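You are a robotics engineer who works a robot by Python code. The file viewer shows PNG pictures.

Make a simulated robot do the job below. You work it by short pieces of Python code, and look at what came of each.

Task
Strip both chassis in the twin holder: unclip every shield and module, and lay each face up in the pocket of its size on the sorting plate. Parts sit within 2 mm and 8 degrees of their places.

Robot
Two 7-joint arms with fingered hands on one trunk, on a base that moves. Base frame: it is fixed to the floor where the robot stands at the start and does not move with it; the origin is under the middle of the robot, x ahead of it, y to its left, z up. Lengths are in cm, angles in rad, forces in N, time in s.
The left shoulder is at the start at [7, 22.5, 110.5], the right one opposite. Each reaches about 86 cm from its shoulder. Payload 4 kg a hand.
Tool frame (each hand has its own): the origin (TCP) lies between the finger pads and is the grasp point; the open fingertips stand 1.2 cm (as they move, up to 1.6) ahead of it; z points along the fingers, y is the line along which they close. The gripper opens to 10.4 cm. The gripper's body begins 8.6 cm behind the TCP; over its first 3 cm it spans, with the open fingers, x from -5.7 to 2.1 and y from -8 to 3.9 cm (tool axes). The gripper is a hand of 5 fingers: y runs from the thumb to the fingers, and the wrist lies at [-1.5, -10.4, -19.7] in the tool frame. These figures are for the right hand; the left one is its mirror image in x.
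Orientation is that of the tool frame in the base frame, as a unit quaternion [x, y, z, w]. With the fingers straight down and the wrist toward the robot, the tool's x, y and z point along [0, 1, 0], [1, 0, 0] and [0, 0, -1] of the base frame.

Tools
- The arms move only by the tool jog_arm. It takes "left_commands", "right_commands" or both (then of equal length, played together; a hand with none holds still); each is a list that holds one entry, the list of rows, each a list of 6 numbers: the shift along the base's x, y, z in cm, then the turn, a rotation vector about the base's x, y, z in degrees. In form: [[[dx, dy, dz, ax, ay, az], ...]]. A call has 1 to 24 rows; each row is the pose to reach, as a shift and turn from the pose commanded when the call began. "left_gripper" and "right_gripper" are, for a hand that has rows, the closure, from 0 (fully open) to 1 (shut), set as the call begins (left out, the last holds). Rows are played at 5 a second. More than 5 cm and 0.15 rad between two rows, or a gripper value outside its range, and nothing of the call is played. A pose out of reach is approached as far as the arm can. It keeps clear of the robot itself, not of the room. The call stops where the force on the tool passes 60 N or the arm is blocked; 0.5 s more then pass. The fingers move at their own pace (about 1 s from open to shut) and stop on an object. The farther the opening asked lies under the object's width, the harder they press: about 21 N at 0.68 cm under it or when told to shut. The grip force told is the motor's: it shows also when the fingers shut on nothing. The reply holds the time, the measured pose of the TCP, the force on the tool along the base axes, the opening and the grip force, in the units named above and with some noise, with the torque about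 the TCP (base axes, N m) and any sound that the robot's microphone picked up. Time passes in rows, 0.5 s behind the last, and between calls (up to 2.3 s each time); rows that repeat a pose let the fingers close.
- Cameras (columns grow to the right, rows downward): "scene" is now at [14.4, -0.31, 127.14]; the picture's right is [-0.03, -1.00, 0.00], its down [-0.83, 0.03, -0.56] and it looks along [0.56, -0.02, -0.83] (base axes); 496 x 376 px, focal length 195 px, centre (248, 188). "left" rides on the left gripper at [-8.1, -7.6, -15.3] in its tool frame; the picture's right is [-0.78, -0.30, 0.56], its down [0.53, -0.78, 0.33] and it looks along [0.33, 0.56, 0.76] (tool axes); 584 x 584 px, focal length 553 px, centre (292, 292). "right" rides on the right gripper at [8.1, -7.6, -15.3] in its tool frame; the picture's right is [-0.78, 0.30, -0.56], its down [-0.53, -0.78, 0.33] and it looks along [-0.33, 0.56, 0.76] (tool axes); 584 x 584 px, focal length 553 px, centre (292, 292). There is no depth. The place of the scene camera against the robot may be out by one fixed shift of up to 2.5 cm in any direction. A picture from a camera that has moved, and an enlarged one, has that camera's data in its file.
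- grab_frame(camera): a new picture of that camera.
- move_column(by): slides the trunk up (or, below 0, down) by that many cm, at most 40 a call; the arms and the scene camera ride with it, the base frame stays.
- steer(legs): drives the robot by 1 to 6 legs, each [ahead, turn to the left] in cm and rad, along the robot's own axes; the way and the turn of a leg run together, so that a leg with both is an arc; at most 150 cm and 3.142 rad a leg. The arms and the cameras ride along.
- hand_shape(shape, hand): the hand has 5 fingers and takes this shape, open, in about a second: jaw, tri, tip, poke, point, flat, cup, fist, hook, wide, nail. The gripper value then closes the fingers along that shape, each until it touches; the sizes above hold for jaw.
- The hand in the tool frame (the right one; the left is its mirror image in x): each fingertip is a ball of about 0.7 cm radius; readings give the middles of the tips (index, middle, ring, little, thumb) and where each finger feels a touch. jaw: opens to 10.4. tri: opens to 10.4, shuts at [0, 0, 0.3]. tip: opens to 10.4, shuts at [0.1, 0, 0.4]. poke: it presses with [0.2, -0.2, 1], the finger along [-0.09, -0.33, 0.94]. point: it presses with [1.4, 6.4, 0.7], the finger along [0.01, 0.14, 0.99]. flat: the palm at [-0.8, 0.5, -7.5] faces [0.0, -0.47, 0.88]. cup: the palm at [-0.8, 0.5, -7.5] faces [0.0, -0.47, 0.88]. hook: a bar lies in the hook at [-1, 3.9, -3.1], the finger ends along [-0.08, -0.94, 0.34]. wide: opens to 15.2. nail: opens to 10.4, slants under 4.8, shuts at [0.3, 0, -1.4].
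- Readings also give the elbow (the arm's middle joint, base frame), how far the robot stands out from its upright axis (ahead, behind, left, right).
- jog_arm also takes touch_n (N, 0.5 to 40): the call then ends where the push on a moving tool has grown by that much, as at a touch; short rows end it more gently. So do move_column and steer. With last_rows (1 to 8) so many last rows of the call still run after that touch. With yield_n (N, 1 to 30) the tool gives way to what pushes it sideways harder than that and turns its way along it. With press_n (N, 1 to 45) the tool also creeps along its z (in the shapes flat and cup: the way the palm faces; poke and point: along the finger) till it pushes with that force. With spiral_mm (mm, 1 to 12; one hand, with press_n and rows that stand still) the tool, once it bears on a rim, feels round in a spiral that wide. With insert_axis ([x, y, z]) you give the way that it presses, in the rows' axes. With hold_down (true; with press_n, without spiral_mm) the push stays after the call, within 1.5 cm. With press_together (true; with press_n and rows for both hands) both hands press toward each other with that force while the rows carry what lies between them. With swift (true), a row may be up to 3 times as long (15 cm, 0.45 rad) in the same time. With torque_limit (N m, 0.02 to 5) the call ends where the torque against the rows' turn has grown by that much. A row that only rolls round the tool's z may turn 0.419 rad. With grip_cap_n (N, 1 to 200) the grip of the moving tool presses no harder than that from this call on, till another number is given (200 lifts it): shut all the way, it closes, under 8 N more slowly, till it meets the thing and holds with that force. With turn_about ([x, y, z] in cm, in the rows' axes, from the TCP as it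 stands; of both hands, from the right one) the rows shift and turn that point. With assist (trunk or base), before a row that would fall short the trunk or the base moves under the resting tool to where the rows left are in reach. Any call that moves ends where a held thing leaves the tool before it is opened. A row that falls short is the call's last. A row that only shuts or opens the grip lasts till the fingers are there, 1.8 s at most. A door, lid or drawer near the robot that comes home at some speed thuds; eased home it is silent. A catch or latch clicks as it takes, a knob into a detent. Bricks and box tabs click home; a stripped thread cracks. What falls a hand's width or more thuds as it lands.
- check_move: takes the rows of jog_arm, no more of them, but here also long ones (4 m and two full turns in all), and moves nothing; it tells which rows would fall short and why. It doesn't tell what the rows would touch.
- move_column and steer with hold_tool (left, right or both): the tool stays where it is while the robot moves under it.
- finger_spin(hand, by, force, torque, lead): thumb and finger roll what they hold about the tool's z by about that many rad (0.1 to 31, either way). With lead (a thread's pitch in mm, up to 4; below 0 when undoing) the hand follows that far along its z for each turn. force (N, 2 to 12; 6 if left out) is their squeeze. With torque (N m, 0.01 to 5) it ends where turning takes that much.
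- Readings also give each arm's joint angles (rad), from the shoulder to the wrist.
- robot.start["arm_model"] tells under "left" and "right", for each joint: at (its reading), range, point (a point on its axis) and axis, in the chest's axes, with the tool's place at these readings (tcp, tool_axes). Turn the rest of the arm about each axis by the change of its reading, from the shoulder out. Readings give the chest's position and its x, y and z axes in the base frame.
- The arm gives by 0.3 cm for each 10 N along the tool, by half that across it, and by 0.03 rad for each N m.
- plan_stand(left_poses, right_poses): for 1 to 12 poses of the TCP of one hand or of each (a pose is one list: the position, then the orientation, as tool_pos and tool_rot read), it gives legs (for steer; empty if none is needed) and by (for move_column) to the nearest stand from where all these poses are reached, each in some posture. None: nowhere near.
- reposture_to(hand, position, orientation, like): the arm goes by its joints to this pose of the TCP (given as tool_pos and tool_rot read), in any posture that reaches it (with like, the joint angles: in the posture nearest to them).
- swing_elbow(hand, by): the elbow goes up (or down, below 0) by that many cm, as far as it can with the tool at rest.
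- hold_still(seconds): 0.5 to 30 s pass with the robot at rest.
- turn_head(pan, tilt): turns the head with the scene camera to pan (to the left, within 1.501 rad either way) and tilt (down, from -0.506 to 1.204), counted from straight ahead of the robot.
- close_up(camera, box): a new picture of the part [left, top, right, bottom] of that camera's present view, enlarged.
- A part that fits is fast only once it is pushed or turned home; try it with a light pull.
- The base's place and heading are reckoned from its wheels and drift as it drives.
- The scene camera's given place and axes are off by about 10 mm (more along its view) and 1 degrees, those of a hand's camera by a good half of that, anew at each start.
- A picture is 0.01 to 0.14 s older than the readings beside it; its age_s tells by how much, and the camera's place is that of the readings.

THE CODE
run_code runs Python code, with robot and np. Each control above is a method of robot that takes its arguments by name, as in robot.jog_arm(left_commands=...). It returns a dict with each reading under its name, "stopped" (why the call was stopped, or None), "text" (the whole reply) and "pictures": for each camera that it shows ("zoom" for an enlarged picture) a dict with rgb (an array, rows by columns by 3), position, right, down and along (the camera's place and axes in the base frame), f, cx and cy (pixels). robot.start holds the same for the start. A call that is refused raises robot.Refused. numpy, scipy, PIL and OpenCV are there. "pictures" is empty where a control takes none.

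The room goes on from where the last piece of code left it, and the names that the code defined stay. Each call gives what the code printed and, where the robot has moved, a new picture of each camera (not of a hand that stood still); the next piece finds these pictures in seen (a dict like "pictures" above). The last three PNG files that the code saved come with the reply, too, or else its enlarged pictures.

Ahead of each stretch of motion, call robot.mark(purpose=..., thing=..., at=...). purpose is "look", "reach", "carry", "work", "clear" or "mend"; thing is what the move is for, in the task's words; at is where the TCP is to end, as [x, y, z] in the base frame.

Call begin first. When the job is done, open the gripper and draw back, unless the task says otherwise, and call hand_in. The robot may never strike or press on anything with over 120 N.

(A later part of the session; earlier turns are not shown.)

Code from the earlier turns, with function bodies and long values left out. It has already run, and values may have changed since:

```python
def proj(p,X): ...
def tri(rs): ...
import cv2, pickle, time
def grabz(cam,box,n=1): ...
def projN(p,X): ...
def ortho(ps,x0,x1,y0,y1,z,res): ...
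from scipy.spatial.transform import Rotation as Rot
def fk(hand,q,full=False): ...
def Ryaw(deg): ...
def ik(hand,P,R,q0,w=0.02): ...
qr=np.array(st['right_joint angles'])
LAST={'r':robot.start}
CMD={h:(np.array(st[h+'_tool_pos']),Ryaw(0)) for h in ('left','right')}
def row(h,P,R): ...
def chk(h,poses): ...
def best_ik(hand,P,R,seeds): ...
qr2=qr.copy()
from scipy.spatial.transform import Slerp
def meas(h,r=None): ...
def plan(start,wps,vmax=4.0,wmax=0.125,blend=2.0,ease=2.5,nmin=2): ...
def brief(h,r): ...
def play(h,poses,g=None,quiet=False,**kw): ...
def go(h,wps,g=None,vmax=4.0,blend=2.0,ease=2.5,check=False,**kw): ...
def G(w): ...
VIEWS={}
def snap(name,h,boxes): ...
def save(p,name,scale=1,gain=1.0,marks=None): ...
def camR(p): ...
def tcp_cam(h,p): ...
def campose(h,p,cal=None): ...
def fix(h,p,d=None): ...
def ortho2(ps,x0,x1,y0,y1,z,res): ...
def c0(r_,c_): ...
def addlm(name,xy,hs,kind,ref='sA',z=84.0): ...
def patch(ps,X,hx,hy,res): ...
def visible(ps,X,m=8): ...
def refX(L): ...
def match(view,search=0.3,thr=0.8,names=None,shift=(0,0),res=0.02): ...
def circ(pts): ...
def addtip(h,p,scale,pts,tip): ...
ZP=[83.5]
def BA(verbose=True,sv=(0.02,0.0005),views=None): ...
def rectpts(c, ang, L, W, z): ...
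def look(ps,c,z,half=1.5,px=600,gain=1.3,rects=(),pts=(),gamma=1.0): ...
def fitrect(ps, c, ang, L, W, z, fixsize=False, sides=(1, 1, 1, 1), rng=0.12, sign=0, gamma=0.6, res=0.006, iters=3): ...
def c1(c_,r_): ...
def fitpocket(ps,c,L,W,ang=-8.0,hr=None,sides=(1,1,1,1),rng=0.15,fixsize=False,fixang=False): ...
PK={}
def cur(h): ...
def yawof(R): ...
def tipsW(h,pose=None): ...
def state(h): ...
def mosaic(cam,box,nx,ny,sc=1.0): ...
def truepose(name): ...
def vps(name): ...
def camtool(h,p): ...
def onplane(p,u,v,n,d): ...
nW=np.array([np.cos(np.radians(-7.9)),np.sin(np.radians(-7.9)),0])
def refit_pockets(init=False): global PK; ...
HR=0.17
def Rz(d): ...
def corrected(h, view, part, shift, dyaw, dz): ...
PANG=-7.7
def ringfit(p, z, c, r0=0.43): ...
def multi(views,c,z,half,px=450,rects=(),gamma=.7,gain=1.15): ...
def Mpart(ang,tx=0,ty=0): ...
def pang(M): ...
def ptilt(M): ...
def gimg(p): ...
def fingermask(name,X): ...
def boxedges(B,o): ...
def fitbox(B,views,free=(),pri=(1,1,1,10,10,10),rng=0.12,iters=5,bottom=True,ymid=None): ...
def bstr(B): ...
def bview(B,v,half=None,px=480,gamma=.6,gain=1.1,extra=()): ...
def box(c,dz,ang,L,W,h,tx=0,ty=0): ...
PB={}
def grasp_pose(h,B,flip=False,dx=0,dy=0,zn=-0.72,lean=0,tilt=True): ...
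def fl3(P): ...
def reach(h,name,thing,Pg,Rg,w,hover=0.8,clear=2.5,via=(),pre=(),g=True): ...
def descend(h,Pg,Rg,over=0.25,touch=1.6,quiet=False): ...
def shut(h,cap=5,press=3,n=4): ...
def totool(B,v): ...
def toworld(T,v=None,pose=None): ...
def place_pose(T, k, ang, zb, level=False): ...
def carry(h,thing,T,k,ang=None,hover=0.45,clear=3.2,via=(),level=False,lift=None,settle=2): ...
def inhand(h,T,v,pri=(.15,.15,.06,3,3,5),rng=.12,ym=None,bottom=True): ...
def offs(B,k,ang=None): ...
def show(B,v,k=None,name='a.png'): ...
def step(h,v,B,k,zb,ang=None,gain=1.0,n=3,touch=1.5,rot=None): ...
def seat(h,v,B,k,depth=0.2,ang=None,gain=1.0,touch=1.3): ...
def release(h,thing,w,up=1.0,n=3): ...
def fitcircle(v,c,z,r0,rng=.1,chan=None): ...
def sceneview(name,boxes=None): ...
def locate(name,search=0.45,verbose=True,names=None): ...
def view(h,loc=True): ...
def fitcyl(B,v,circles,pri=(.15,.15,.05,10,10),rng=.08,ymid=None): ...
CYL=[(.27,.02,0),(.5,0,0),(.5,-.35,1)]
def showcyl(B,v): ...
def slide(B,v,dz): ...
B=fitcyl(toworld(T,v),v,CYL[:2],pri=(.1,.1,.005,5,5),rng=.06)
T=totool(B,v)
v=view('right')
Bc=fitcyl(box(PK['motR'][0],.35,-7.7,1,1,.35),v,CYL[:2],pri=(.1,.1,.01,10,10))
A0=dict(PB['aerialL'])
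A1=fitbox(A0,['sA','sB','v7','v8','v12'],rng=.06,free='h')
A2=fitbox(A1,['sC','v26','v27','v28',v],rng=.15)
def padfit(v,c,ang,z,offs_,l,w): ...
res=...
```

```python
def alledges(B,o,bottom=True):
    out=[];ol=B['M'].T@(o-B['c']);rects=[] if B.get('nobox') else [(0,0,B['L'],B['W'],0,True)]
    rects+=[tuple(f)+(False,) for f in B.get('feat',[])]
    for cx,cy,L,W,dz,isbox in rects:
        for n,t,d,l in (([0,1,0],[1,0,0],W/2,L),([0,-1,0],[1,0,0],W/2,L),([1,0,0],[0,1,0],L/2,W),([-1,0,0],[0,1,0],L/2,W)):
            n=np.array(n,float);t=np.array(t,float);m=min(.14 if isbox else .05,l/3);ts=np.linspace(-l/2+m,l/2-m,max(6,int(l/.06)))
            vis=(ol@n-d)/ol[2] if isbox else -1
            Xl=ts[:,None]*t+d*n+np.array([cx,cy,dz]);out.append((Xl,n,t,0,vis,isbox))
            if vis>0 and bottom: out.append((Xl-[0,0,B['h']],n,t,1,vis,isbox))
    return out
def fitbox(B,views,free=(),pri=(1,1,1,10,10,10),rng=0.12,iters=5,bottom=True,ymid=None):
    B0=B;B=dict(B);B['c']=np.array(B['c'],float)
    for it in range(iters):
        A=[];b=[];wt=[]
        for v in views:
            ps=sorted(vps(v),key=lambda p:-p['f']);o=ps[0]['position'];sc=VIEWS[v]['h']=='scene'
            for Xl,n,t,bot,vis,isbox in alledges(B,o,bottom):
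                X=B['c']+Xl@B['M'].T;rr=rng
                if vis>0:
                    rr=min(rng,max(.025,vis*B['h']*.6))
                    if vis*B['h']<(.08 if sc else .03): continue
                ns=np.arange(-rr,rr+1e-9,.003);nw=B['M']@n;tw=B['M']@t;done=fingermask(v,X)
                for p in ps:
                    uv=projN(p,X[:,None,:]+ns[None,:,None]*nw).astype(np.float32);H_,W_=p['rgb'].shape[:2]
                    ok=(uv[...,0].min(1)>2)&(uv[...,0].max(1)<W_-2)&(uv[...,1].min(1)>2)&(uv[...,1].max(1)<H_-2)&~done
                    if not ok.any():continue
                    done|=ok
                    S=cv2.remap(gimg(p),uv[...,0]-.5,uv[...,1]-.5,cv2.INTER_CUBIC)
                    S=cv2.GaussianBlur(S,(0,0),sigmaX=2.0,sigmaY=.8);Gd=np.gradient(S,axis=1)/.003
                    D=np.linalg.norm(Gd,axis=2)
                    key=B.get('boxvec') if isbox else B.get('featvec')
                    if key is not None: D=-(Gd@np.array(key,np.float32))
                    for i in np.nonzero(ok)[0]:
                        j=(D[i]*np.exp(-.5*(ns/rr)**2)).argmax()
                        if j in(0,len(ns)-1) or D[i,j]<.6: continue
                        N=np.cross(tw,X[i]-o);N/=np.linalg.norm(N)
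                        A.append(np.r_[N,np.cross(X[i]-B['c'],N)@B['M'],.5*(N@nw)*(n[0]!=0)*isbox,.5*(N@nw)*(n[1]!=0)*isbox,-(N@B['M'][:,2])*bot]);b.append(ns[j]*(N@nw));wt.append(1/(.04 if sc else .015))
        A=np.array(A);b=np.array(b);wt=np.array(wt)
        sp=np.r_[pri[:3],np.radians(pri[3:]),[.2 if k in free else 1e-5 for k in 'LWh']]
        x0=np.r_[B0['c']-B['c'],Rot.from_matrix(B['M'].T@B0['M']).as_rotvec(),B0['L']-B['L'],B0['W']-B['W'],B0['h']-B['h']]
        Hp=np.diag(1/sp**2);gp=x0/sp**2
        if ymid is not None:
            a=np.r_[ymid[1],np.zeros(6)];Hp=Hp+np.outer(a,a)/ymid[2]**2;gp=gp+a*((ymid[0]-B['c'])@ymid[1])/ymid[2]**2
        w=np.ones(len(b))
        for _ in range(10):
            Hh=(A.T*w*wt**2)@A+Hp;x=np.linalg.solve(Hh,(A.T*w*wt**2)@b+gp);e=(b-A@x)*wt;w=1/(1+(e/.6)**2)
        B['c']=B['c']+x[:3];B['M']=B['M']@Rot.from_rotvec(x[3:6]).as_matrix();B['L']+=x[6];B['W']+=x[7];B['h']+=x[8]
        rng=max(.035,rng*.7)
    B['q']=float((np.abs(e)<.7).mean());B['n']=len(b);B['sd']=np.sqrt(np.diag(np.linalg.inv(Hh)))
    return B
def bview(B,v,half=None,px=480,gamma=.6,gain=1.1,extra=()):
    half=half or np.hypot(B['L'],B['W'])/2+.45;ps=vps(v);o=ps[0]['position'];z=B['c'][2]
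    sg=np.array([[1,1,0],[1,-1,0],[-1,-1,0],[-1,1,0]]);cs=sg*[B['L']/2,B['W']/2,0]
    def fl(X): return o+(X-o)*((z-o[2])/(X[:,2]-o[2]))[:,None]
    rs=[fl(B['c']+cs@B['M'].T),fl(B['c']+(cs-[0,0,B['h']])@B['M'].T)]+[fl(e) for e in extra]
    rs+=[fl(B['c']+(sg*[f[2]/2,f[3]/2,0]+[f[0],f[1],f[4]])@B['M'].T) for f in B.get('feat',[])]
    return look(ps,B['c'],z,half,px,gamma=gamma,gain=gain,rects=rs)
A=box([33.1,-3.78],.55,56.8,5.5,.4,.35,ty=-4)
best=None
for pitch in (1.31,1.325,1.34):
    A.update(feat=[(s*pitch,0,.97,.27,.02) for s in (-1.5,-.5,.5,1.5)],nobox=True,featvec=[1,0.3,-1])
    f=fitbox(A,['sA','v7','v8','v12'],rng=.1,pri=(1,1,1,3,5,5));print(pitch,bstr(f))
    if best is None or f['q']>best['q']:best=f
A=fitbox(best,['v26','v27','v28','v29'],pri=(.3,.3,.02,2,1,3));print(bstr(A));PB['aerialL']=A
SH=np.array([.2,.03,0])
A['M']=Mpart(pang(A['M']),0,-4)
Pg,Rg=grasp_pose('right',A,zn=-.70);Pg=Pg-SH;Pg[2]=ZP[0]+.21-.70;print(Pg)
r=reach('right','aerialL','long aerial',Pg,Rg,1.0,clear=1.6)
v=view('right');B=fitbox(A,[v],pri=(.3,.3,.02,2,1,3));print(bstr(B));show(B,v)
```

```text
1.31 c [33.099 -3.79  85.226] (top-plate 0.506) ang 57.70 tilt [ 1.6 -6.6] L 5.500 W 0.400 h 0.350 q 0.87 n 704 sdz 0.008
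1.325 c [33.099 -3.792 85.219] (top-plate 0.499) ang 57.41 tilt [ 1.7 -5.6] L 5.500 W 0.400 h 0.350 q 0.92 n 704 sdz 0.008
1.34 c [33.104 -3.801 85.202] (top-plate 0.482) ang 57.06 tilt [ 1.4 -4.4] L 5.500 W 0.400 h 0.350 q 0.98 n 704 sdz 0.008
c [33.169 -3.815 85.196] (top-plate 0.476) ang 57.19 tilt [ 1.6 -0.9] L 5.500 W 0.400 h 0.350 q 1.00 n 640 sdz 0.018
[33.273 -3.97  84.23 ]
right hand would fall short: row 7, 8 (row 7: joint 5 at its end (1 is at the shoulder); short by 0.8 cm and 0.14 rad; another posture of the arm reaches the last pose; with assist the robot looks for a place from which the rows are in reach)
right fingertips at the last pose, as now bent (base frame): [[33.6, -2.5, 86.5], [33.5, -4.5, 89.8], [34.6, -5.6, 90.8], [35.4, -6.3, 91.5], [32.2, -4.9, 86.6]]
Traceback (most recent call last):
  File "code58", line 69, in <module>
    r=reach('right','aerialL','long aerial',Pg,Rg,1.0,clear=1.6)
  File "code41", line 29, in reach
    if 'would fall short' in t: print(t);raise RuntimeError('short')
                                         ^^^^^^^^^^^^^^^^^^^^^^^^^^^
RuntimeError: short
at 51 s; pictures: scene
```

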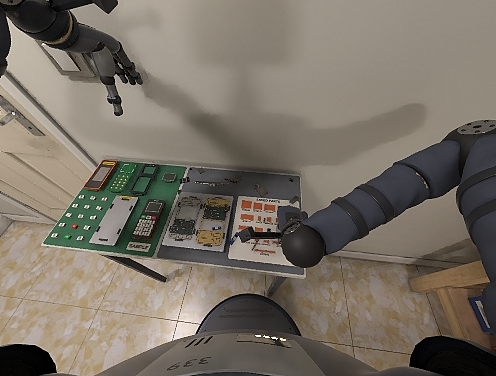

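```python
A=fitbox(PB['aerialL'],['v26','v27','v28','v29'],pri=(.3,.3,.05,2,4,3));print(bstr(A))
A['M']=Mpart(pang(A['M']),0,0);PB['aerialL']=A
Pg,Rg=grasp_pose('right',A,zn=-.70);Pg=Pg-SH;Pg[2]=ZP[0]+.21-.70
P0,R0c=CMD['right']
for wm in (.125,.08,.055):
    poses=plan(CMD['right'],[(Pg+[0,0,1.6],Rg),(Pg+[0,0,.8],Rg),(Pg,Rg)],vmax=2.2,wmax=wm)
    print(len(poses),chk('right',poses).split('\n')[0])
q=np.array(LAST['r']['right_joint angles']);ch=np.array(LAST['r']['chest position'])
for H in (0,-4,4,8):
  for P,y in (([33.1,-4,84.2],57),([30.5,-6.2,84.2],-8),([34.4,2.3,84],57),([39.8,-6.5,84.2],72),([40.3,-5,84.2],82)):
    a=best_ik('right',np.array(P)-ch-[0,0,H],Ryaw(y),[qr]);b=best_ik('right',np.array(P)-ch-[0,0,H],Ryaw(y),[qr2])
    print(H,P,y,'%.2f'%a[0],a[1].round(2),fk('right',a[1],True)[2][3].round(0)+[0,0,122+H],'%.2f'%b[0],b[1].round(2))
print(LAST['r']['right_elbow'])
```

```text
c [33.166 -3.812 85.218] (top-plate 0.498) ang 57.15 tilt [ 0.5 -0.4] L 5.500 W 0.400 h 0.350 q 1.00 n 640 sdz 0.034
13 right hand would fall short: row 6, 7, 8 (row 6: joint 5 at its end (1 is at the shoulder); short by 0.5 cm and 0.087 rad; another posture of the arm reaches the last pose; with assist the robot looks for a place from which the rows are in reach)
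18 right hand would fall short: row 8, 9, 10 (row 8: joint 5 at its end (1 is at the shoulder); short by 0.3 cm and 0.052 rad; another posture of the arm reaches the last pose; with assist the robot looks for a place from which the rows are in reach)
24 right hand would fall short: row 11, 12, 13 (row 11: joint 5 at its end (1 is at the shoulder); short by 0.6 cm and 0.052 rad; another posture of the arm reaches the last pose; with assist the robot looks for a place from which the rows are in reach)
0 [33.1, -4, 84.2] 57 0.21 [ 0.78  0.78 -1.48  2.3  -2.64  1.03 -2.55] [ 25. -44. 105.] 0.21 [ 0.69  0.77 -1.38  2.3   0.52 -1.06  0.51]
0 [30.5, -6.2, 84.2] -8 0.14 [ 1.49  0.13 -2.33  2.37 -2.57  1.69 -0.52] [ 40. -25. 118.] 0.13 [ 1.14  0.37 -2.04  2.37  0.34 -1.88  2.22]
0 [34.4, 2.3, 84] 57 0.21 [ 0.9   0.56 -1.58  2.18 -2.65  1.08 -2.42] [ 30. -38. 104.] 0.34 [ 0.74  0.55 -1.41  2.18  0.49 -1.15  0.57]
0 [39.8, -6.5, 84.2] 72 0.33 [ 1.58  0.68 -2.24  2.06 -2.26  0.38 -2.64] [ 34. -42. 121.] 0.46 [ 0.75  0.79 -1.23  2.06  1.03 -0.94 -0.12]
0 [40.3, -5, 84.2] 82 0.07 [ 1.79  0.45 -2.5   1.97 -2.17  0.1  -2.65] [ 37. -36. 127.] 0.54 [ 0.81  0.73 -1.25  1.97  1.19 -0.96 -0.35]
-4 [33.1, -4, 84.2] 57 0.13 [ 0.92  0.79 -1.5   2.38 -2.55  1.09 -2.49] [ 27. -45. 103.] 0.13 [ 0.76  0.77 -1.33  2.38  0.61 -1.15  0.54]
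-4 [30.5, -6.2, 84.2] -8 0.06 [ 1.62  0.11 -2.28  2.46 -2.44  1.67 -0.48] [ 40. -25. 118.] 0.06 [ 1.55  0.17 -2.22  2.46  0.67 -1.74  2.58]
-4 [34.4, 2.3, 84] 57 0.26 [ 1.06  0.56 -1.63  2.25 -2.56  1.12 -2.33] [ 32. -38. 104.] 0.26 [ 0.82  0.54 -1.38  2.25  0.57 -1.24  0.61]
-4 [39.8, -6.5, 84.2] 72 0.31 [ 1.71  0.7  -2.26  2.13 -2.13  0.39 -2.68] [ 33. -42. 121.] 0.39 [ 0.8   0.8  -1.18  2.13  1.08 -1.02 -0.08]
-4 [40.3, -5, 84.2] 82 0.00 [ 1.95  0.41 -2.57  2.04 -2.06  0.04 -2.65] [ 36. -35. 128.] 0.47 [ 0.87  0.74 -1.22  2.04  1.23 -1.03 -0.29]
4 [33.1, -4, 84.2] 57 0.15 [ 0.66  0.76 -1.45  2.21 -2.71  0.95 -2.61] [ 23. -44. 106.] 0.30 [ 0.67  0.76 -1.46  2.21  0.43 -0.95  0.53]
4 [30.5, -6.2, 84.2] -8 0.18 [ 1.38  0.14 -2.38  2.27 -2.67  1.67 -0.54] [ 39. -26. 118.] 0.21 [ 0.27  0.49 -1.32  2.28 -0.27 -1.8   1.42]
4 [34.4, 2.3, 84] 57 0.14 [ 0.77  0.55 -1.54  2.09 -2.73  1.02 -2.5 ] [ 27. -38. 105.] 0.42 [ 0.72  0.55 -1.49  2.09  0.42 -1.04  0.59]
4 [39.8, -6.5, 84.2] 72 0.35 [ 1.46  0.67 -2.22  1.97 -2.36  0.36 -2.62] [ 34. -42. 122.] 0.54 [ 0.72  0.77 -1.29  1.97  0.99 -0.84 -0.15]
4 [40.3, -5, 84.2] 82 0.11 [ 1.65  0.46 -2.46  1.89 -2.27  0.11 -2.64] [ 37. -36. 127.] 0.62 [ 0.74  0.71 -1.27  1.89  1.15 -0.9  -0.41]
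8 [33.1, -4, 84.2] 57 0.10 [ 0.56  0.74 -1.43  2.1  -2.76  0.87 -2.67] [ 21. -43. 108.] 0.41 [ 0.56  0.74 -1.42  2.1   0.38 -0.88  0.47]
8 [30.5, -6.2, 84.2] -8 0.11 [ 1.29  0.14 -2.43  2.17 -2.75  1.63 -0.55] [ 38. -26. 120.] 0.34 [ 0.22  0.5  -1.33  2.17 -0.31 -1.67  1.46]
8 [34.4, 2.3, 84] 57 0.08 [ 0.66  0.54 -1.51  1.99 -2.79  0.94 -2.57] [ 25. -38. 107.] 0.53 [ 0.69  0.54 -1.54  1.99  0.35 -0.93  0.61]
8 [39.8, -6.5, 84.2] 72 0.38 [ 1.34  0.64 -2.19  1.88 -2.44  0.33 -2.62] [ 33. -41. 123.] 0.64 [ 0.68  0.75 -1.34  1.88  0.96 -0.75 -0.19]
8 [40.3, -5, 84.2] 82 0.14 [ 1.52  0.45 -2.43  1.8  -2.35  0.1  -2.63] [ 37. -36. 127.] 0.72 [ 0.69  0.68 -1.3   1.79  1.14 -0.83 -0.48]
[35.53, -37.77, 116.0]
at 51 s; pictures: scene
```

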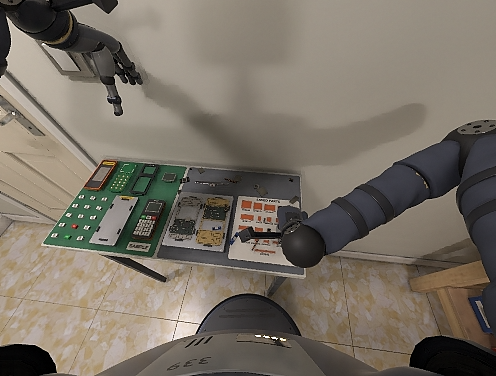

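```python
hp=np.array([[x,y,z] for x in(-5.8,2.4) for y in(-5,5) for z in(-12,-2)]+[[0,0,-.6],[8.1,-7.6,-15.3],[10,-9,-17]])
for z0,z1 in ((90,90),(92,92)):
    qa,e=ik('right',np.array([35.5,-10,z0])-ch,Ryaw(0),q)
    m,qb=best_ik('right',np.array([33.2,-4.2,z1])-ch,Ryaw(57),[qr2]);print(qa,qb)
    for s in np.linspace(0,1,11):
        P,R,pts=fk('right',qa+(qb-qa)*s,True);X=P+ch+hp@R.T
        print('%.1f'%s,P+ch,'zmin %.1f'%X[:,2].min(),'wall %.1f'%(X@nW).max(),'xmin %.1f'%X[:,0].min(),'ymax %.1f'%X[:,1].max())
```

```text
[ 1.529  0.566 -2.119  2.481 -2.639  1.568 -1.046] [ 0.812  0.78  -1.325  2.413  0.658 -1.182  0.557]
0.0 [ 35.5 -10.   90. ] zmin 90.6 wall 42.3 xmin 26.5 ymax 0.0
0.1 [26.576 -5.943 88.131] zmin 86.6 wall 37.1 xmin 21.8 ymax 0.5
0.2 [18.929 -1.056 90.951] zmin 86.9 wall 31.4 xmin 14.5 ymax 0.7
0.3 [15.017  3.991 97.115] zmin 92.4 wall 32.8 xmin 11.5 ymax 4.6
0.4 [ 15.973   8.221 104.119] zmin 96.3 wall 34.3 xmin 9.7 ymax 7.7
0.5 [ 21.17   10.732 109.257] zmin 100.8 wall 33.4 xmin 12.6 ymax 10.6
0.6 [ 28.491  11.017 110.636] zmin 99.3 wall 30.9 xmin 17.0 ymax 12.2
0.7 [ 35.152   9.106 107.834] zmin 99.1 wall 37.5 xmin 22.5 ymax 11.8
0.8 [ 38.731   5.482 101.977] zmin 99.4 wall 41.9 xmin 21.7 ymax 9.5
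0.9 [37.988  0.84  95.237] zmin 94.6 wall 42.6 xmin 19.8 ymax 5.9
1.0 [33.201 -4.2   89.999] zmin 90.6 wall 40.8 xmin 19.9 ymax 1.3
[ 1.696  0.501 -2.184  2.493 -2.517  1.5   -0.961] [ 0.855  0.775 -1.298  2.443  0.714 -1.225  0.572]
0.0 [35.803 -9.814 91.827] zmin 92.4 wall 42.7 xmin 27.0 ymax 0.4
0.1 [26.552 -5.78  89.981] zmin 88.5 wall 37.2 xmin 21.7 ymax 0.9
0.2 [18.744 -0.755 92.913] zmin 89.0 wall 31.1 xmin 14.4 ymax 1.1
0.3 [14.817  4.458 99.19 ] zmin 94.3 wall 32.9 xmin 11.4 ymax 5.1
0.4 [ 15.834   8.796 106.252] zmin 98.5 wall 34.0 xmin 9.4 ymax 8.2
0.5 [ 21.095  11.33  111.388] zmin 103.2 wall 32.9 xmin 12.4 ymax 11.2
0.6 [ 28.439  11.569 112.729] zmin 101.3 wall 30.7 xmin 17.1 ymax 12.7
0.7 [ 35.083   9.571 109.891] zmin 101.3 wall 37.5 xmin 22.5 ymax 12.2
0.8 [ 38.64    5.833 104.017] zmin 101.4 wall 41.8 xmin 21.5 ymax 9.9
0.9 [37.912  1.041 97.272] zmin 96.7 wall 42.6 xmin 19.8 ymax 6.1
1.0 [33.201 -4.199 91.999] zmin 92.6 wall 40.8 xmin 19.9 ymax 1.3
at 51 s; pictures: none, as the robot has not moved
```

```python
seq=[([33.3,-4,86],57),([33.3,-4,84.2],57),([30.5,-6.2,84.2],-8),([34.4,2.3,84],57),([37.4,-1,84.2],-8),([39.9,-6.5,84.2],72),([33.3,-6.7,84.2],-8),([46.7,-16.5,84],46),([41,-1.5,84.2],-8),([50.5,-6.3,83.6],33),([45.3,-1.4,84.2],-8)]
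print(chk('right',[(np.array(P),Ryaw(y)) for P,y in seq]))
for nm,wps in {'translate first':[(Pg+[0,-.5,2.6],Ryaw(-5)),(Pg+[0,0,2.4],Rg),(Pg+[0,0,.8],Rg)],'via ahead':[([38,-5,87],Ryaw(25)),(Pg+[0,0,2],Rg),(Pg+[0,0,.8],Rg)],'via left':[([35.5,-2,87],Ryaw(20)),(Pg+[0,0,2],Rg),(Pg+[0,0,.8],Rg)],'turn first':[([36,-9.5,87],Ryaw(50)),(Pg+[0,0,2],Rg),(Pg+[0,0,.8],Rg)],'high':[([35.5,-7,89],Ryaw(22)),(Pg+[0,0,3],Rg),(Pg+[0,0,.8],Rg)]}.items():
    poses=plan(CMD['right'],wps,vmax=2.5,blend=4);print(nm,len(poses),chk('right',poses).split('\n')[0][:150])
```

```text
right hand would fall short: row 1, 3, 4, 7 (row 1: joint 5 at its end (1 is at the shoulder); short by 4.1 cm and 0.646 rad; another posture of the arm reaches the last pose; with assist the robot looks for a place from which the rows are in reach)
right fingertips at the last pose, as now bent (base frame): [[46.6, -1.2, 85.7], [44.8, -2.2, 89.0], [44.2, -3.7, 89.8], [43.9, -4.8, 90.5], [43.8, -0.9, 85.8]]
translate first 14 every row is in reach
via ahead 12 every row is in reach
via left 12 every row is in reach
turn first 13 every row is in reach
high 12 every row is in reach
at 51 s; pictures: scene
```

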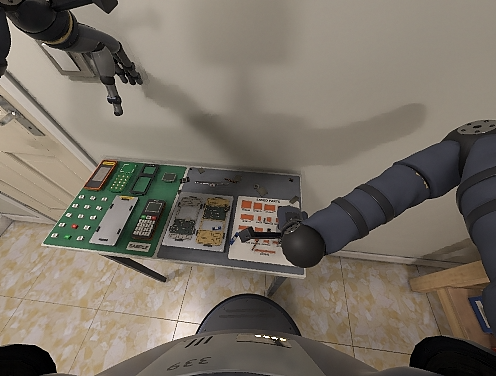

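```python
r=reach('right','aerialL','long aerial',Pg,Rg,1.0,via=[([35.5,-7,88],Ryaw(22)),(Pg+[0,0,2.6],Rg)])
v=view('right');B=fitbox(A,[v,'v29','v27'],pri=(.3,.3,.1,2,4,3));print(bstr(B));show(B,v)
```

```text
t 53.5 stop None P [33.23 -3.96 84.98] cmd-err [ 0.022 -0.033 -0.05 ] rot-err [-0.11  0.03 -0.03] F [0.2, -1.0, 0.2] w 1.04 gf 0.1 tips [0.43, 1.31, -1.34] [0.32, -1.28, -1.46] q [1.37, 0.688, -2.086, 2.32, -2.752, 0.84, -2.047]
   | right joints allow a turn about the tool's z of: [0.349, -0.698]
v30 n 5 med 0.0007 bad [] P [33.457 -3.98  85.154] yaw 57.27 vs cmd [ 0.249 -0.053  0.124] [-0.14 -0.14  0.12] dv [ 0.286 -0.078 -0.038]
c [33.168 -3.814 85.211] (top-plate 0.491) ang 57.10 tilt [-0.  -0.1] L 5.500 W 0.400 h 0.350 q 0.97 n 440 sdz 0.004
at 54 s; pictures: scene, right, a.png
```

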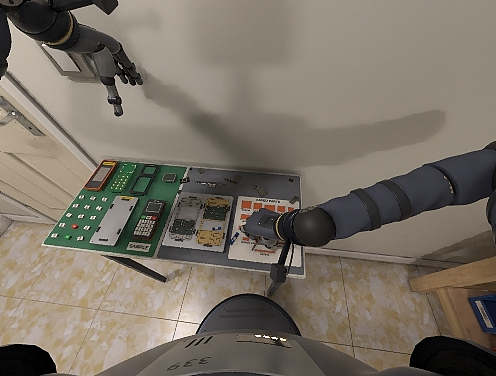

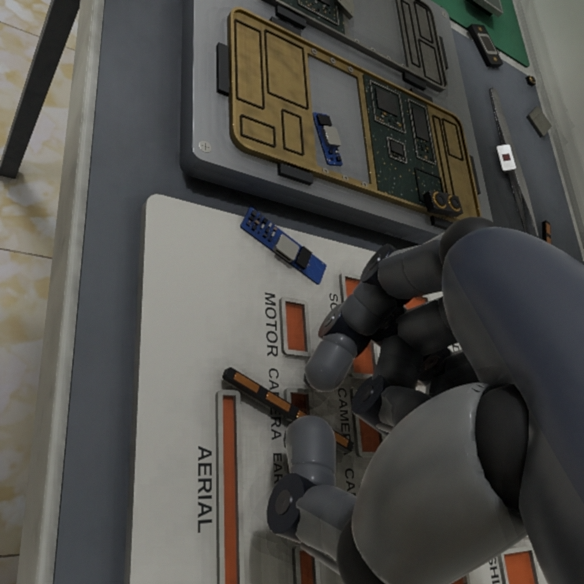

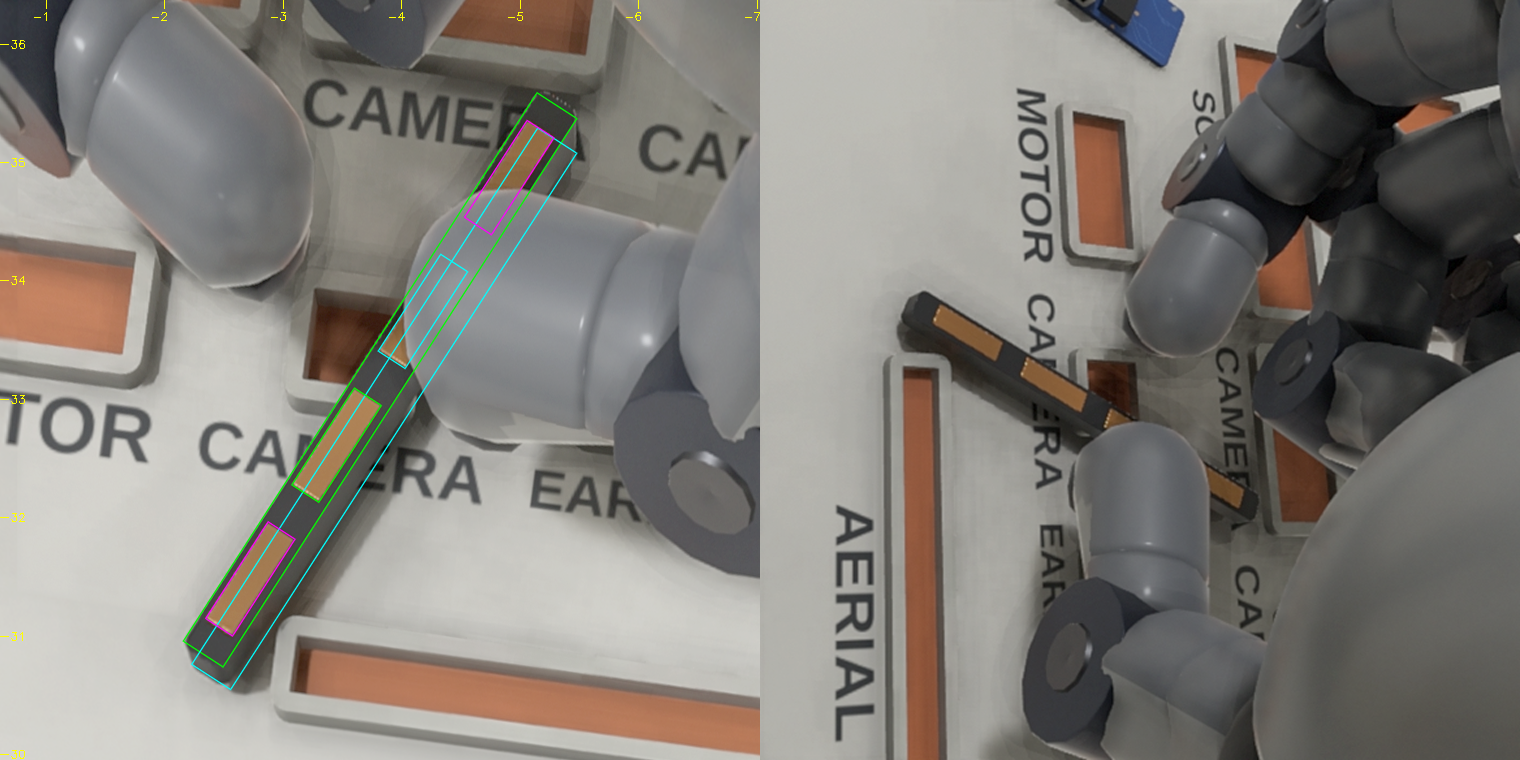

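```python
def Eof(h,v): return truepose(v)[0]-CMD[h][0]
B['h']=.31;E=Eof('right',v);Pg,Rg=grasp_pose('right',B,zn=-.64,tilt=False);Pg[2]=ZP[0]+.19-.64;Pgt=Pg.copy()
Pg=Pg-np.r_[.5*(E[:2]+SH[:2]),.08]
r=descend('right',Pg,Rg,over=0.0)
v=view('right');a=VIEWS[v]['ps'][1]['rgb'];Pv,Rv=truepose(v);print(Pv-Pgt)
if Pv[2]-Pgt[2]<0.1:
    if r['stopped']:CMD['right']=(CMD['right'][0],Rg);up=.05
    else: up=0
    Pc=CMD['right'][0]+[0,0,up]
    r=play('right',[(Pc,Rg)]*4,g=1.0,grip_cap_n=5)
    v=view('right');B=fitbox(B,[v],pri=(.3,.3,.05,5,3,5));print(bstr(B))
save(np.hstack([a,VIEWS[v]['ps'][1]['rgb'],bview(B,v,px=584)]),'a.png',gain=1.2)
```

```text
t 55.4 stop stopped in row 5 (right hand): the force on the tool changed by as much as was asked; the commanded pose now lies on the row's line, as far along as the tool got P [33.06 -3.8  84.19] cmd-err [-0.127  0.088  0.07 ] rot-err [-0.06 -0.22  0.01] F [0.7, 0.6, 1.5] w 1.05 gf 0.2 tips [0.2, 1.19, -1.27] [0.32, -1.28, -1.46] q [1.295, 0.702, -2.037, 2.297, -2.759, 0.848, -2.098]
   | right_touch: [[0.52, 0.82, -0.75], -, -, -, -]
   | right joints allow a turn about the tool's z of: [0.175, -0.698]
   | stopped in row 5 (right hand): the force on the tool changed by as much as was asked; the commanded pose now lies on the row's line, as far along as the tool got
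v31 n 4 med 0.0005 bad [] P [33.443 -3.872 84.274] yaw 57.20 vs cmd [ 0.256  0.016 -0.014] [-0.09 -0.06  0.1 ] dv [ 0.242  0.04  -0.013]
[0.031 0.027 0.004]
t 57.1 stop None P [33.06 -3.82 84.19] cmd-err [-0.127  0.068 -0.148] rot-err [-0.06 -0.22  0.01] F [0.4, 1.2, 0.6] w 0.03 gf 4.9 tips [0.48, 0.52, -1.36] [0.32, -1.07, -1.54] q [1.295, 0.702, -2.037, 2.297, -2.759, 0.848, -2.098]
   | left_mean force: [-0.13, 0.23, 0.25]
   | right_mean force: [-0.13, 0.4, 0.84]
   | right_touch: [[0.12, -0.02, -0.78], -, -, -, [0.03, -0.46, -0.81]]
   | right joints allow a turn about the tool's z of: [0.175, -0.698]
v32 n 4 med 0.0005 bad [] P [33.447 -3.889 84.272] yaw 57.20 vs cmd [ 0.26  -0.001 -0.066] [-0.09 -0.05  0.1 ] dv [ 0.238  0.045 -0.015]
c [33.132 -3.829 85.209] (top-plate 0.489) ang 54.93 tilt [-2.   0.4] L 5.500 W 0.400 h 0.310 q 0.48 n 66 sdz 0.049
at 57 s; pictures: scene, right, a.png
```

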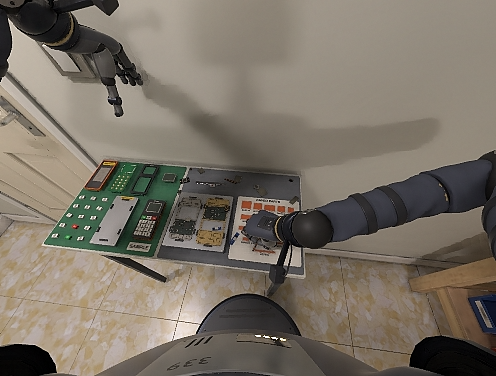

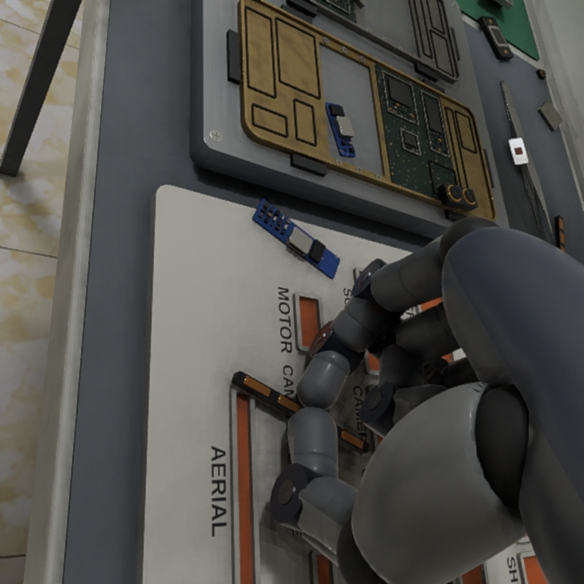

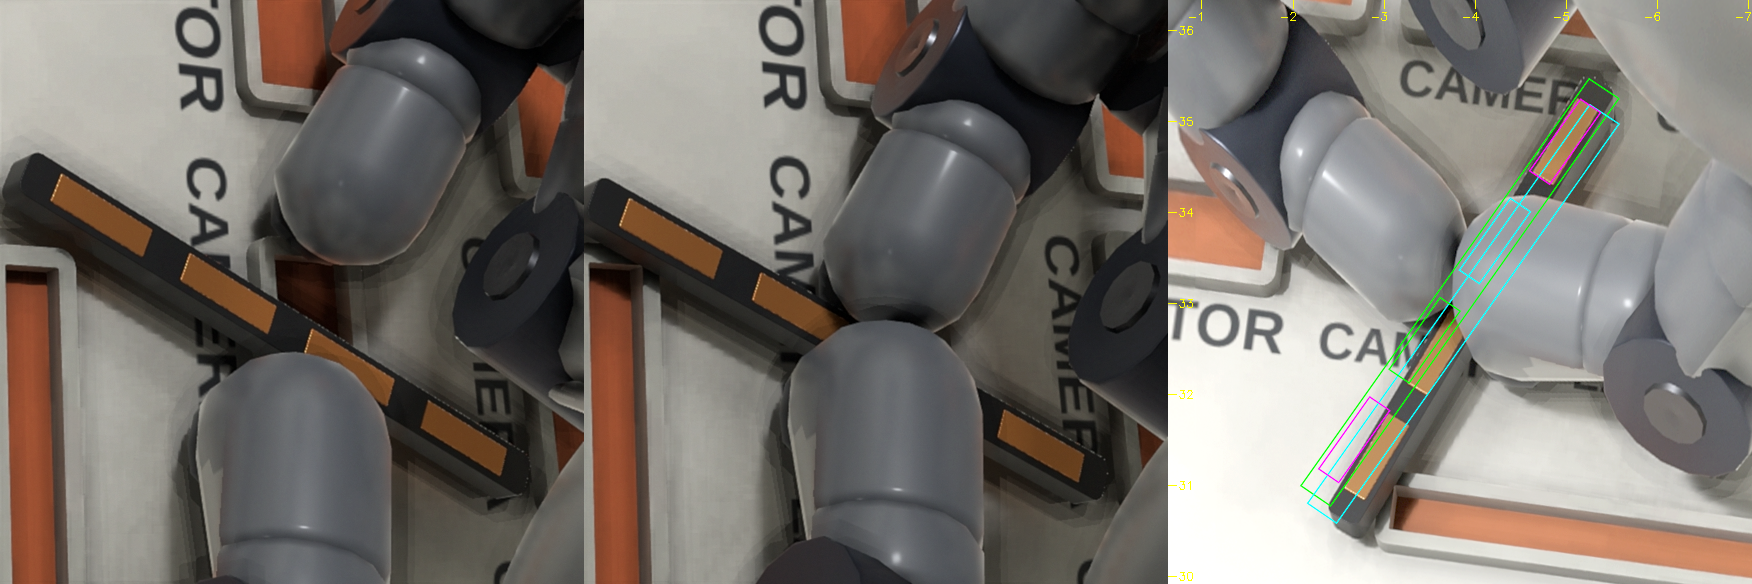

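```python
def fitmulti(B,views,dys=(-.2,0,.2),dxs=(0,),das=(-4,0,4),**kw):
    best=None
    for dy in dys:
      for dx in dxs:
        for da in das:
            S=dict(B);S['c']=B['c']+dy*B['M'][:,1]+dx*B['M'][:,0];S['M']=Rz(da)@B['M']
            try:f=fitbox(S,views,**kw)
            except Exception as e:continue
            if best is None or f['q']*f['n']>best['q']*best['n']:best=f
    return best
def inhand(h,T,v,pri=(.15,.15,.06,3,3,5),rng=.12,ym=None,bottom=True,multi=False):
    B=toworld(T,v);P,R=truepose(v);t=np.array(VIEWS[v]['r'][h+'_fingertips'])
    ymid=None if ym is None else (P+R@((t[0]+t[4])/2+[0,.03,0]),R[:,1],ym)
    B=(fitmulti if multi else fitbox)(B,[v],pri=pri,rng=rng,ymid=ymid,bottom=bottom);T2=totool(B,v)
    print('held:',bstr(B));print('   in tool: top',T2['c'],'bottom z %.3f'%(T2['c']-T2['h']*T2['M'][:,2])[2],'tips mid',(t[0]+t[4])/2)
    return B,T2
def okpath(h,poses):
    t=chk(h,poses[:24]) if len(poses)<=24 else chk(h,poses[-24:]);return 'would fall short' not in t,t.split('\n')[0]
def arc(h,start,end,zc,vmax,pre=(),settle=1,variants=None):
    P0,R0_=start;P1,R1=end;D=(P1-P0)[:2];msgs=[]
    Rm=Slerp([0,1],Rot.from_matrix([R0_,R1]))
    for dz,fr,bul in variants or ((0,.5,0),(1.5,.5,0),(0,.8,0),(0,.2,0),(1.5,.8,0),(1.5,.2,0),(0,.5,2.5),(3,.5,2.5),(3,.8,0)):
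        z=zc+dz;wps=[]
        if z>P0[2]+.4:wps.append((np.r_[P0[:2]+D*.06,z],Rm(.04).as_matrix()))
        wps.append((np.r_[P0[:2]+D*.5+[bul,0],max(z,(P0[2]+P1[2])/2)+.2],Rm(fr).as_matrix()))
        if z>P1[2]+.6:wps.append((np.r_[P1[:2]-D*.04,z-.3],R1))
        poses=list(pre)+plan(start,wps+[end],vmax=vmax,blend=3,ease=2.2);poses+=[poses[-1]]*settle
        ok,t=okpath(h,poses)
        if ok:return poses
        msgs.append(t[:140])
    print('\n'.join(msgs));raise RuntimeError('short')
def playlong(h,poses,**kw):
    if len(poses)>24:
        k=len(poses)-24;play(h,poses[:k],quiet=True,**kw);poses=poses[k:];kw={}
    return play(h,poses,**kw)
def reach(h,thing,Pg,Rg,w,hover=0.8,clear=2.0,zc=None):
    robot.mark(purpose='reach',thing=thing,at=fl3(Pg))
    H=Pg+[0,0,hover];dist=np.linalg.norm((H-CMD[h][0])[:2])
    poses=arc(h,CMD[h],(H,Rg),zc or max(CMD[h][0][2],Pg[2]+clear),3.5 if dist>8 else 2.2)
    return playlong(h,poses,g=G(w))
def carry(h,thing,T,k,ang=None,hover=0.45,clear=2.4,level=False,lift=None,zc=None):
    ang=PANG if ang is None else ang
    Pt,Rt=place_pose(T,k,ang,ZP[0]+HR+hover,level);Pt=Pt-SH
    robot.mark(purpose='carry',thing=thing,at=fl3(Pt-[0,0,hover]))
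    P0,R0_=CMD[h];lift=lift or [(P0+[0,0,.6],R0_),(P0+[0,0,1.3],R0_)]
    dist=np.linalg.norm((Pt-P0)[:2])
    poses=arc(h,lift[-1],(Pt,Rt),zc or max(Pt[2]-hover+clear,lift[-1][0][2]+.5),3.2 if dist>8 else 2.2,pre=lift,settle=2)
    return playlong(h,poses)
B=fitmulti(B,[v],pri=(.3,.3,.03,3,2,5),dys=(-.3,-.15,0));print(bstr(B));T=totool(B,v);print(T['c'])
SH=np.array([.22,.02,.08])
r=carry('right','long aerial',T,'aerialL')
v=view('right');B,T=inhand('right',T,v,ym=.06,multi=True);offs(B,'aerialL');show(B,v,'aerialL')
```

```text
c [33.028 -3.953 85.222] (top-plate 0.502) ang 59.08 tilt [-0.4 -0. ] L 5.500 W 0.400 h 0.310 q 1.00 n 121 sdz 0.029
[ 0.317 -0.282 -0.95 ]
t 60.7 stop None P [30.58 -6.3  84.42] cmd-err [ 0.014 -0.013 -0.2  ] rot-err [-0.32  0.03  0.08] F [-0.1, 0.5, 0.7] w 0.02 gf 4.9 tips [0.48, 0.52, -1.36] [0.28, -0.94, -1.55] q [1.194, 0.34, -2.082, 2.368, -2.747, 1.88, -0.84]
   | left_mean force: [-0.2, 0.0, 0.2]
   | right_mean force: [0.15, 0.0, -0.16]
   | right_touch: [[0.01, -0.13, -0.72], -, -, -, [-0.06, -0.46, -0.87]]
   | right joints allow a turn about the tool's z of: [4.712, -0.349]
v33 n 23 med 0.0009 bad [] P [30.845 -6.311 84.533] yaw -9.44 vs cmd [ 0.28  -0.024 -0.087] [-0.28  0.02  0.13] dv [ 0.313  0.071 -0.131]
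held: c [30.605 -5.94  85.436] (top-plate 0.716) ang -6.01 tilt [-0.  -3.6] L 5.500 W 0.400 h 0.310 q 1.00 n 119 sdz 0.049
   in tool: top [ 0.323 -0.297 -0.905] bottom z -0.596 tips mid [ 0.38  -0.21  -1.455]
   off pocket [ 0.045 -0.051] turn 1.69 bottom over rim 0.237
at 61 s; pictures: scene, right, a.png
```

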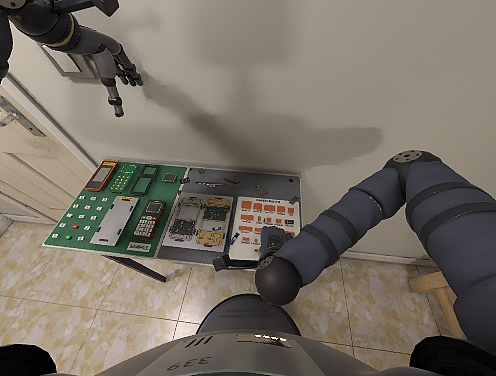

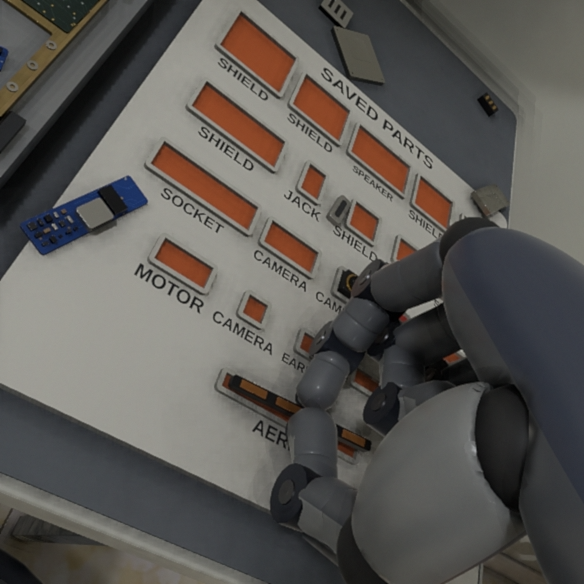

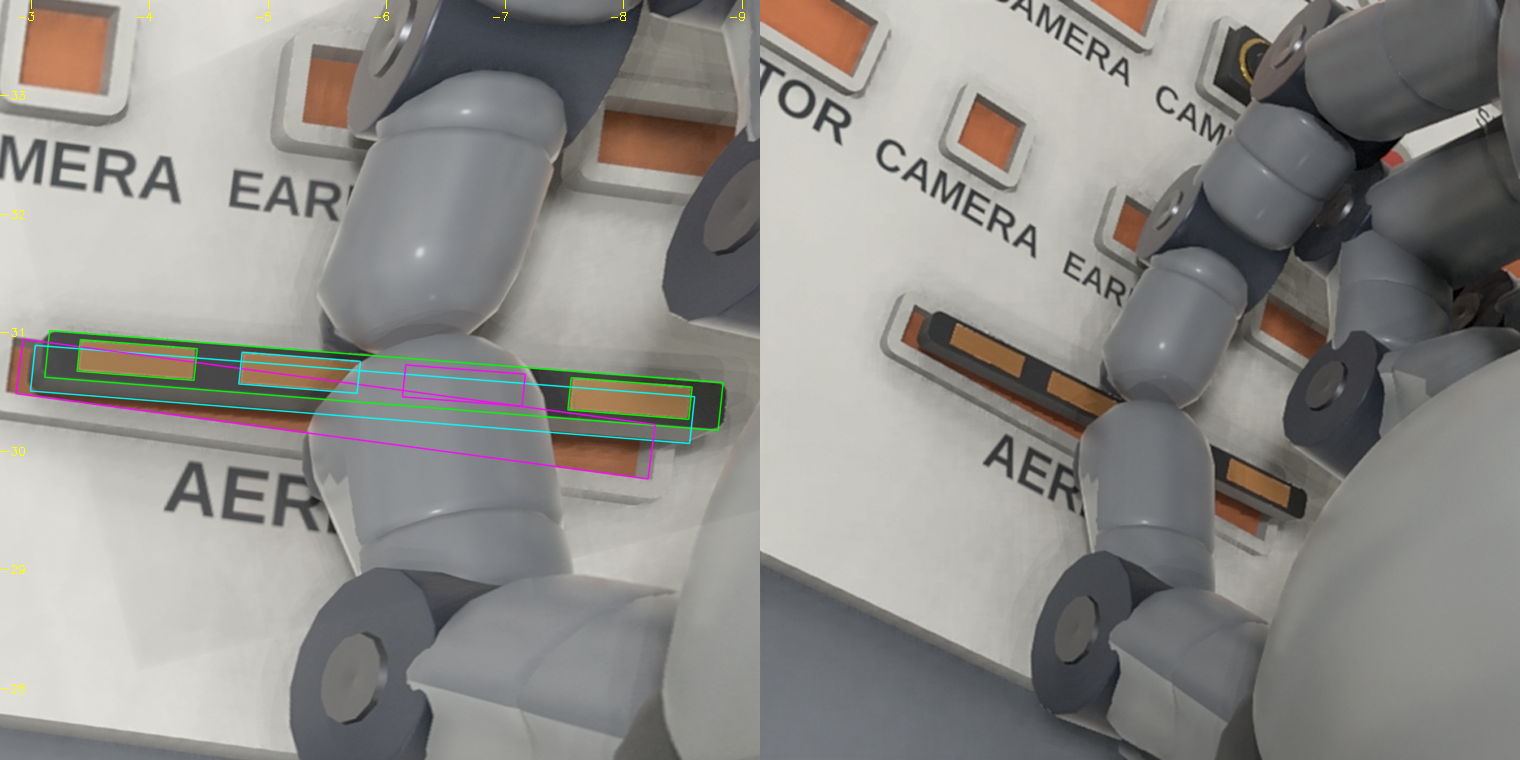

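```python
def step(h,v,B,k,zb,ang=None,n=3,touch=1.5,mix=.4,levely=True,levelx=0):
    ang=PANG if ang is None else ang
    d,da,cb=offs(B,k,ang);Pv,Rv=truepose(v);Pc,Rc=CMD[h]
    tx,ty=ptilt(B['M']);Mt=Mpart(ang,tx*(1-levelx),0 if (levely and abs(ty)>.8) else ty);Q=Mt@B['M'].T
    E=Pv-Pc;dE=np.r_[mix*(E-SH)[:2],0]
    off=Pv-cb;Pn=Pc+Q@off-off+np.r_[-d,ZP[0]+HR+zb-cb[2]]+dE;Rn=Q@Rc
    first=(np.r_[Pn[:2],Pc[2]+(Pn[2]-Pc[2])*.4],Rn)
    r=play(h,[first]+[(Pn,Rn)]*(n-1),**({'touch_n':touch} if touch else {}))
    if r['stopped']:CMD[h]=(np.r_[Pn[:2],Pn[2]+.03],Rn)
    return r
r=step('right',v,B,'aerialL',0.1)
v=view('right');B,T=inhand('right',T,v,pri=(.1,.1,.02,1,2,3),rng=.08);offs(B,'aerialL');show(B,v,'aerialL')
```

```text
off pocket [ 0.045 -0.051] turn 1.69 bottom over rim 0.237
t 61.6 stop None P [30.43 -6.18 84.37] cmd-err [-0.109  0.043 -0.094] rot-err [0.   0.13 0.15] F [0.1, -0.4, -0.2] w 0.02 gf 5.1 tips [0.48, 0.52, -1.36] [0.28, -0.94, -1.55] q [1.239, 0.339, -2.142, 2.386, -2.761, 1.826, -0.728]
   | right_touch: [[0.02, -0.09, -0.86], -, -, -, [-0.12, -0.53, -0.8]]
   | right joints allow a turn about the tool's z of: [5.236, -0.349]
v34 n 23 med 0.0009 bad [] P [30.774 -6.192 84.373] yaw -11.14 vs cmd [ 0.235  0.031 -0.091] [-0.15  0.07  0.12] dv [ 0.182 -0.087 -0.039]
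held: c [30.537 -5.871 85.298] (top-plate 0.578) ang -7.57 tilt [ 0. -0.] L 5.500 W 0.400 h 0.310 q 1.00 n 119 sdz 0.020
   in tool: top [ 0.324 -0.299 -0.906] bottom z -0.596 tips mid [ 0.38  -0.21  -1.455]
   off pocket [-0.021  0.037] turn 0.13 bottom over rim 0.098
at 62 s; pictures: scene, right, a.png
```

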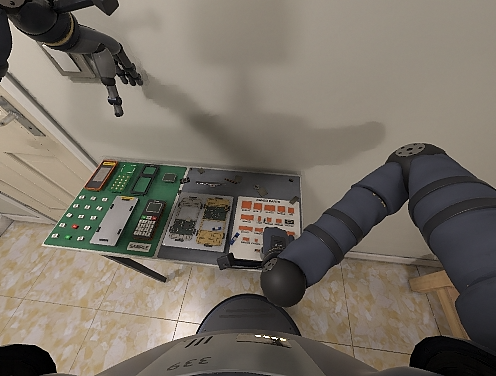

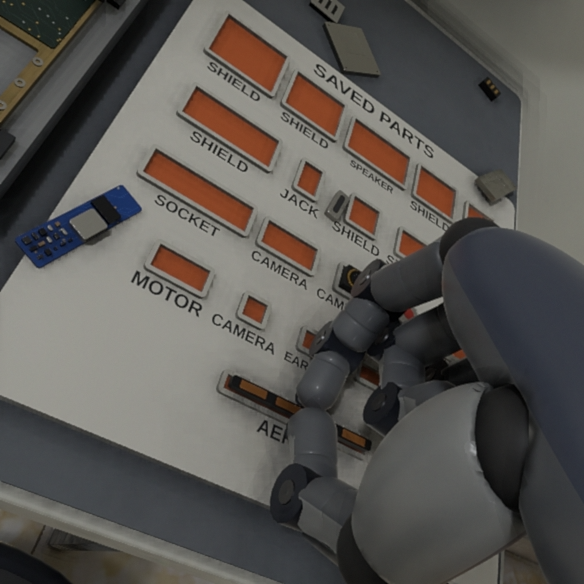

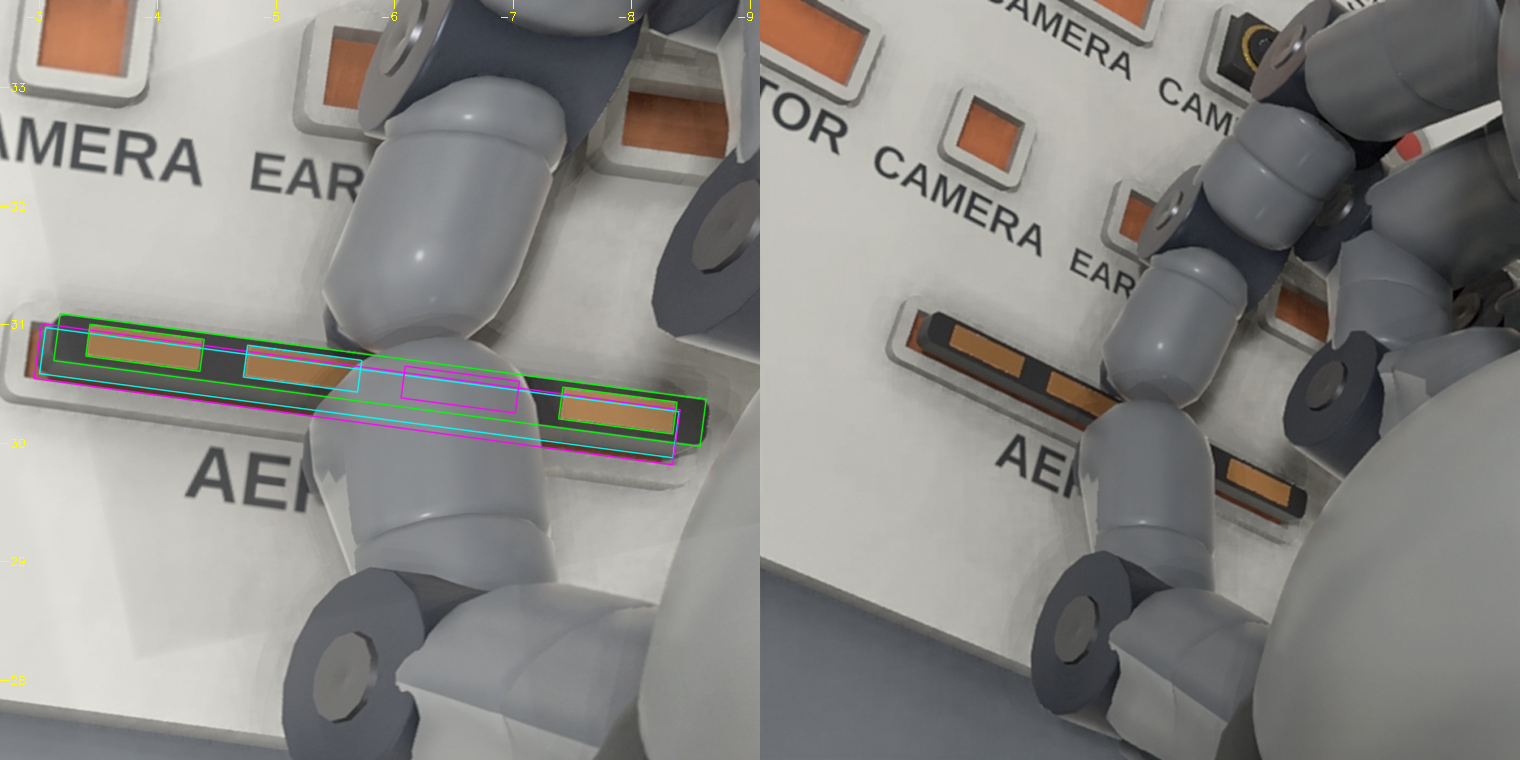

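```python
PK['aerialL']=(PK['aerialL'][0]+[0.003,0.025],)+PK['aerialL'][1:]
r=seat('right',v,B,'aerialL',0.06,gain=.8)
v=view('right');B,T=inhand('right',T,v,pri=(.1,.1,.02,1,2,3),rng=.08);offs(B,'aerialL');show(B,v,'aerialL')
```

```text
off pocket [-0.024  0.012] turn 0.13 bottom over rim 0.098
t 62.8 stop None P [30.54 -6.12 84.14] cmd-err [-0.018  0.113 -0.166] rot-err [0.   0.13 0.15] F [0.3, 0.3, 0.0] w 0.02 gf 4.7 tips [0.48, 0.52, -1.36] [0.28, -0.94, -1.55] q [1.285, 0.314, -2.176, 2.386, -2.73, 1.805, -0.681]
   | right_touch: [[-0.03, -0.03, -0.84], -, -, -, [-0.13, -0.56, -0.79]]
   | right joints allow a turn about the tool's z of: [5.236, -0.349]
v35 n 23 med 0.0007 bad [] P [30.824 -6.222 84.227] yaw -11.14 vs cmd [ 0.266  0.011 -0.079] [-0.18  0.06  0.12] dv [0.23  0.041 0.111]
held: c [30.585 -5.897 85.152] (top-plate 0.432) ang -7.43 tilt [ 0.1 -0.2] L 5.500 W 0.400 h 0.310 q 1.00 n 119 sdz 0.020
   in tool: top [ 0.326 -0.301 -0.906] bottom z -0.597 tips mid [ 0.38  -0.21  -1.455]
   off pocket [ 0.024 -0.016] turn 0.27 bottom over rim -0.048
at 63 s; pictures: scene, a.png
```

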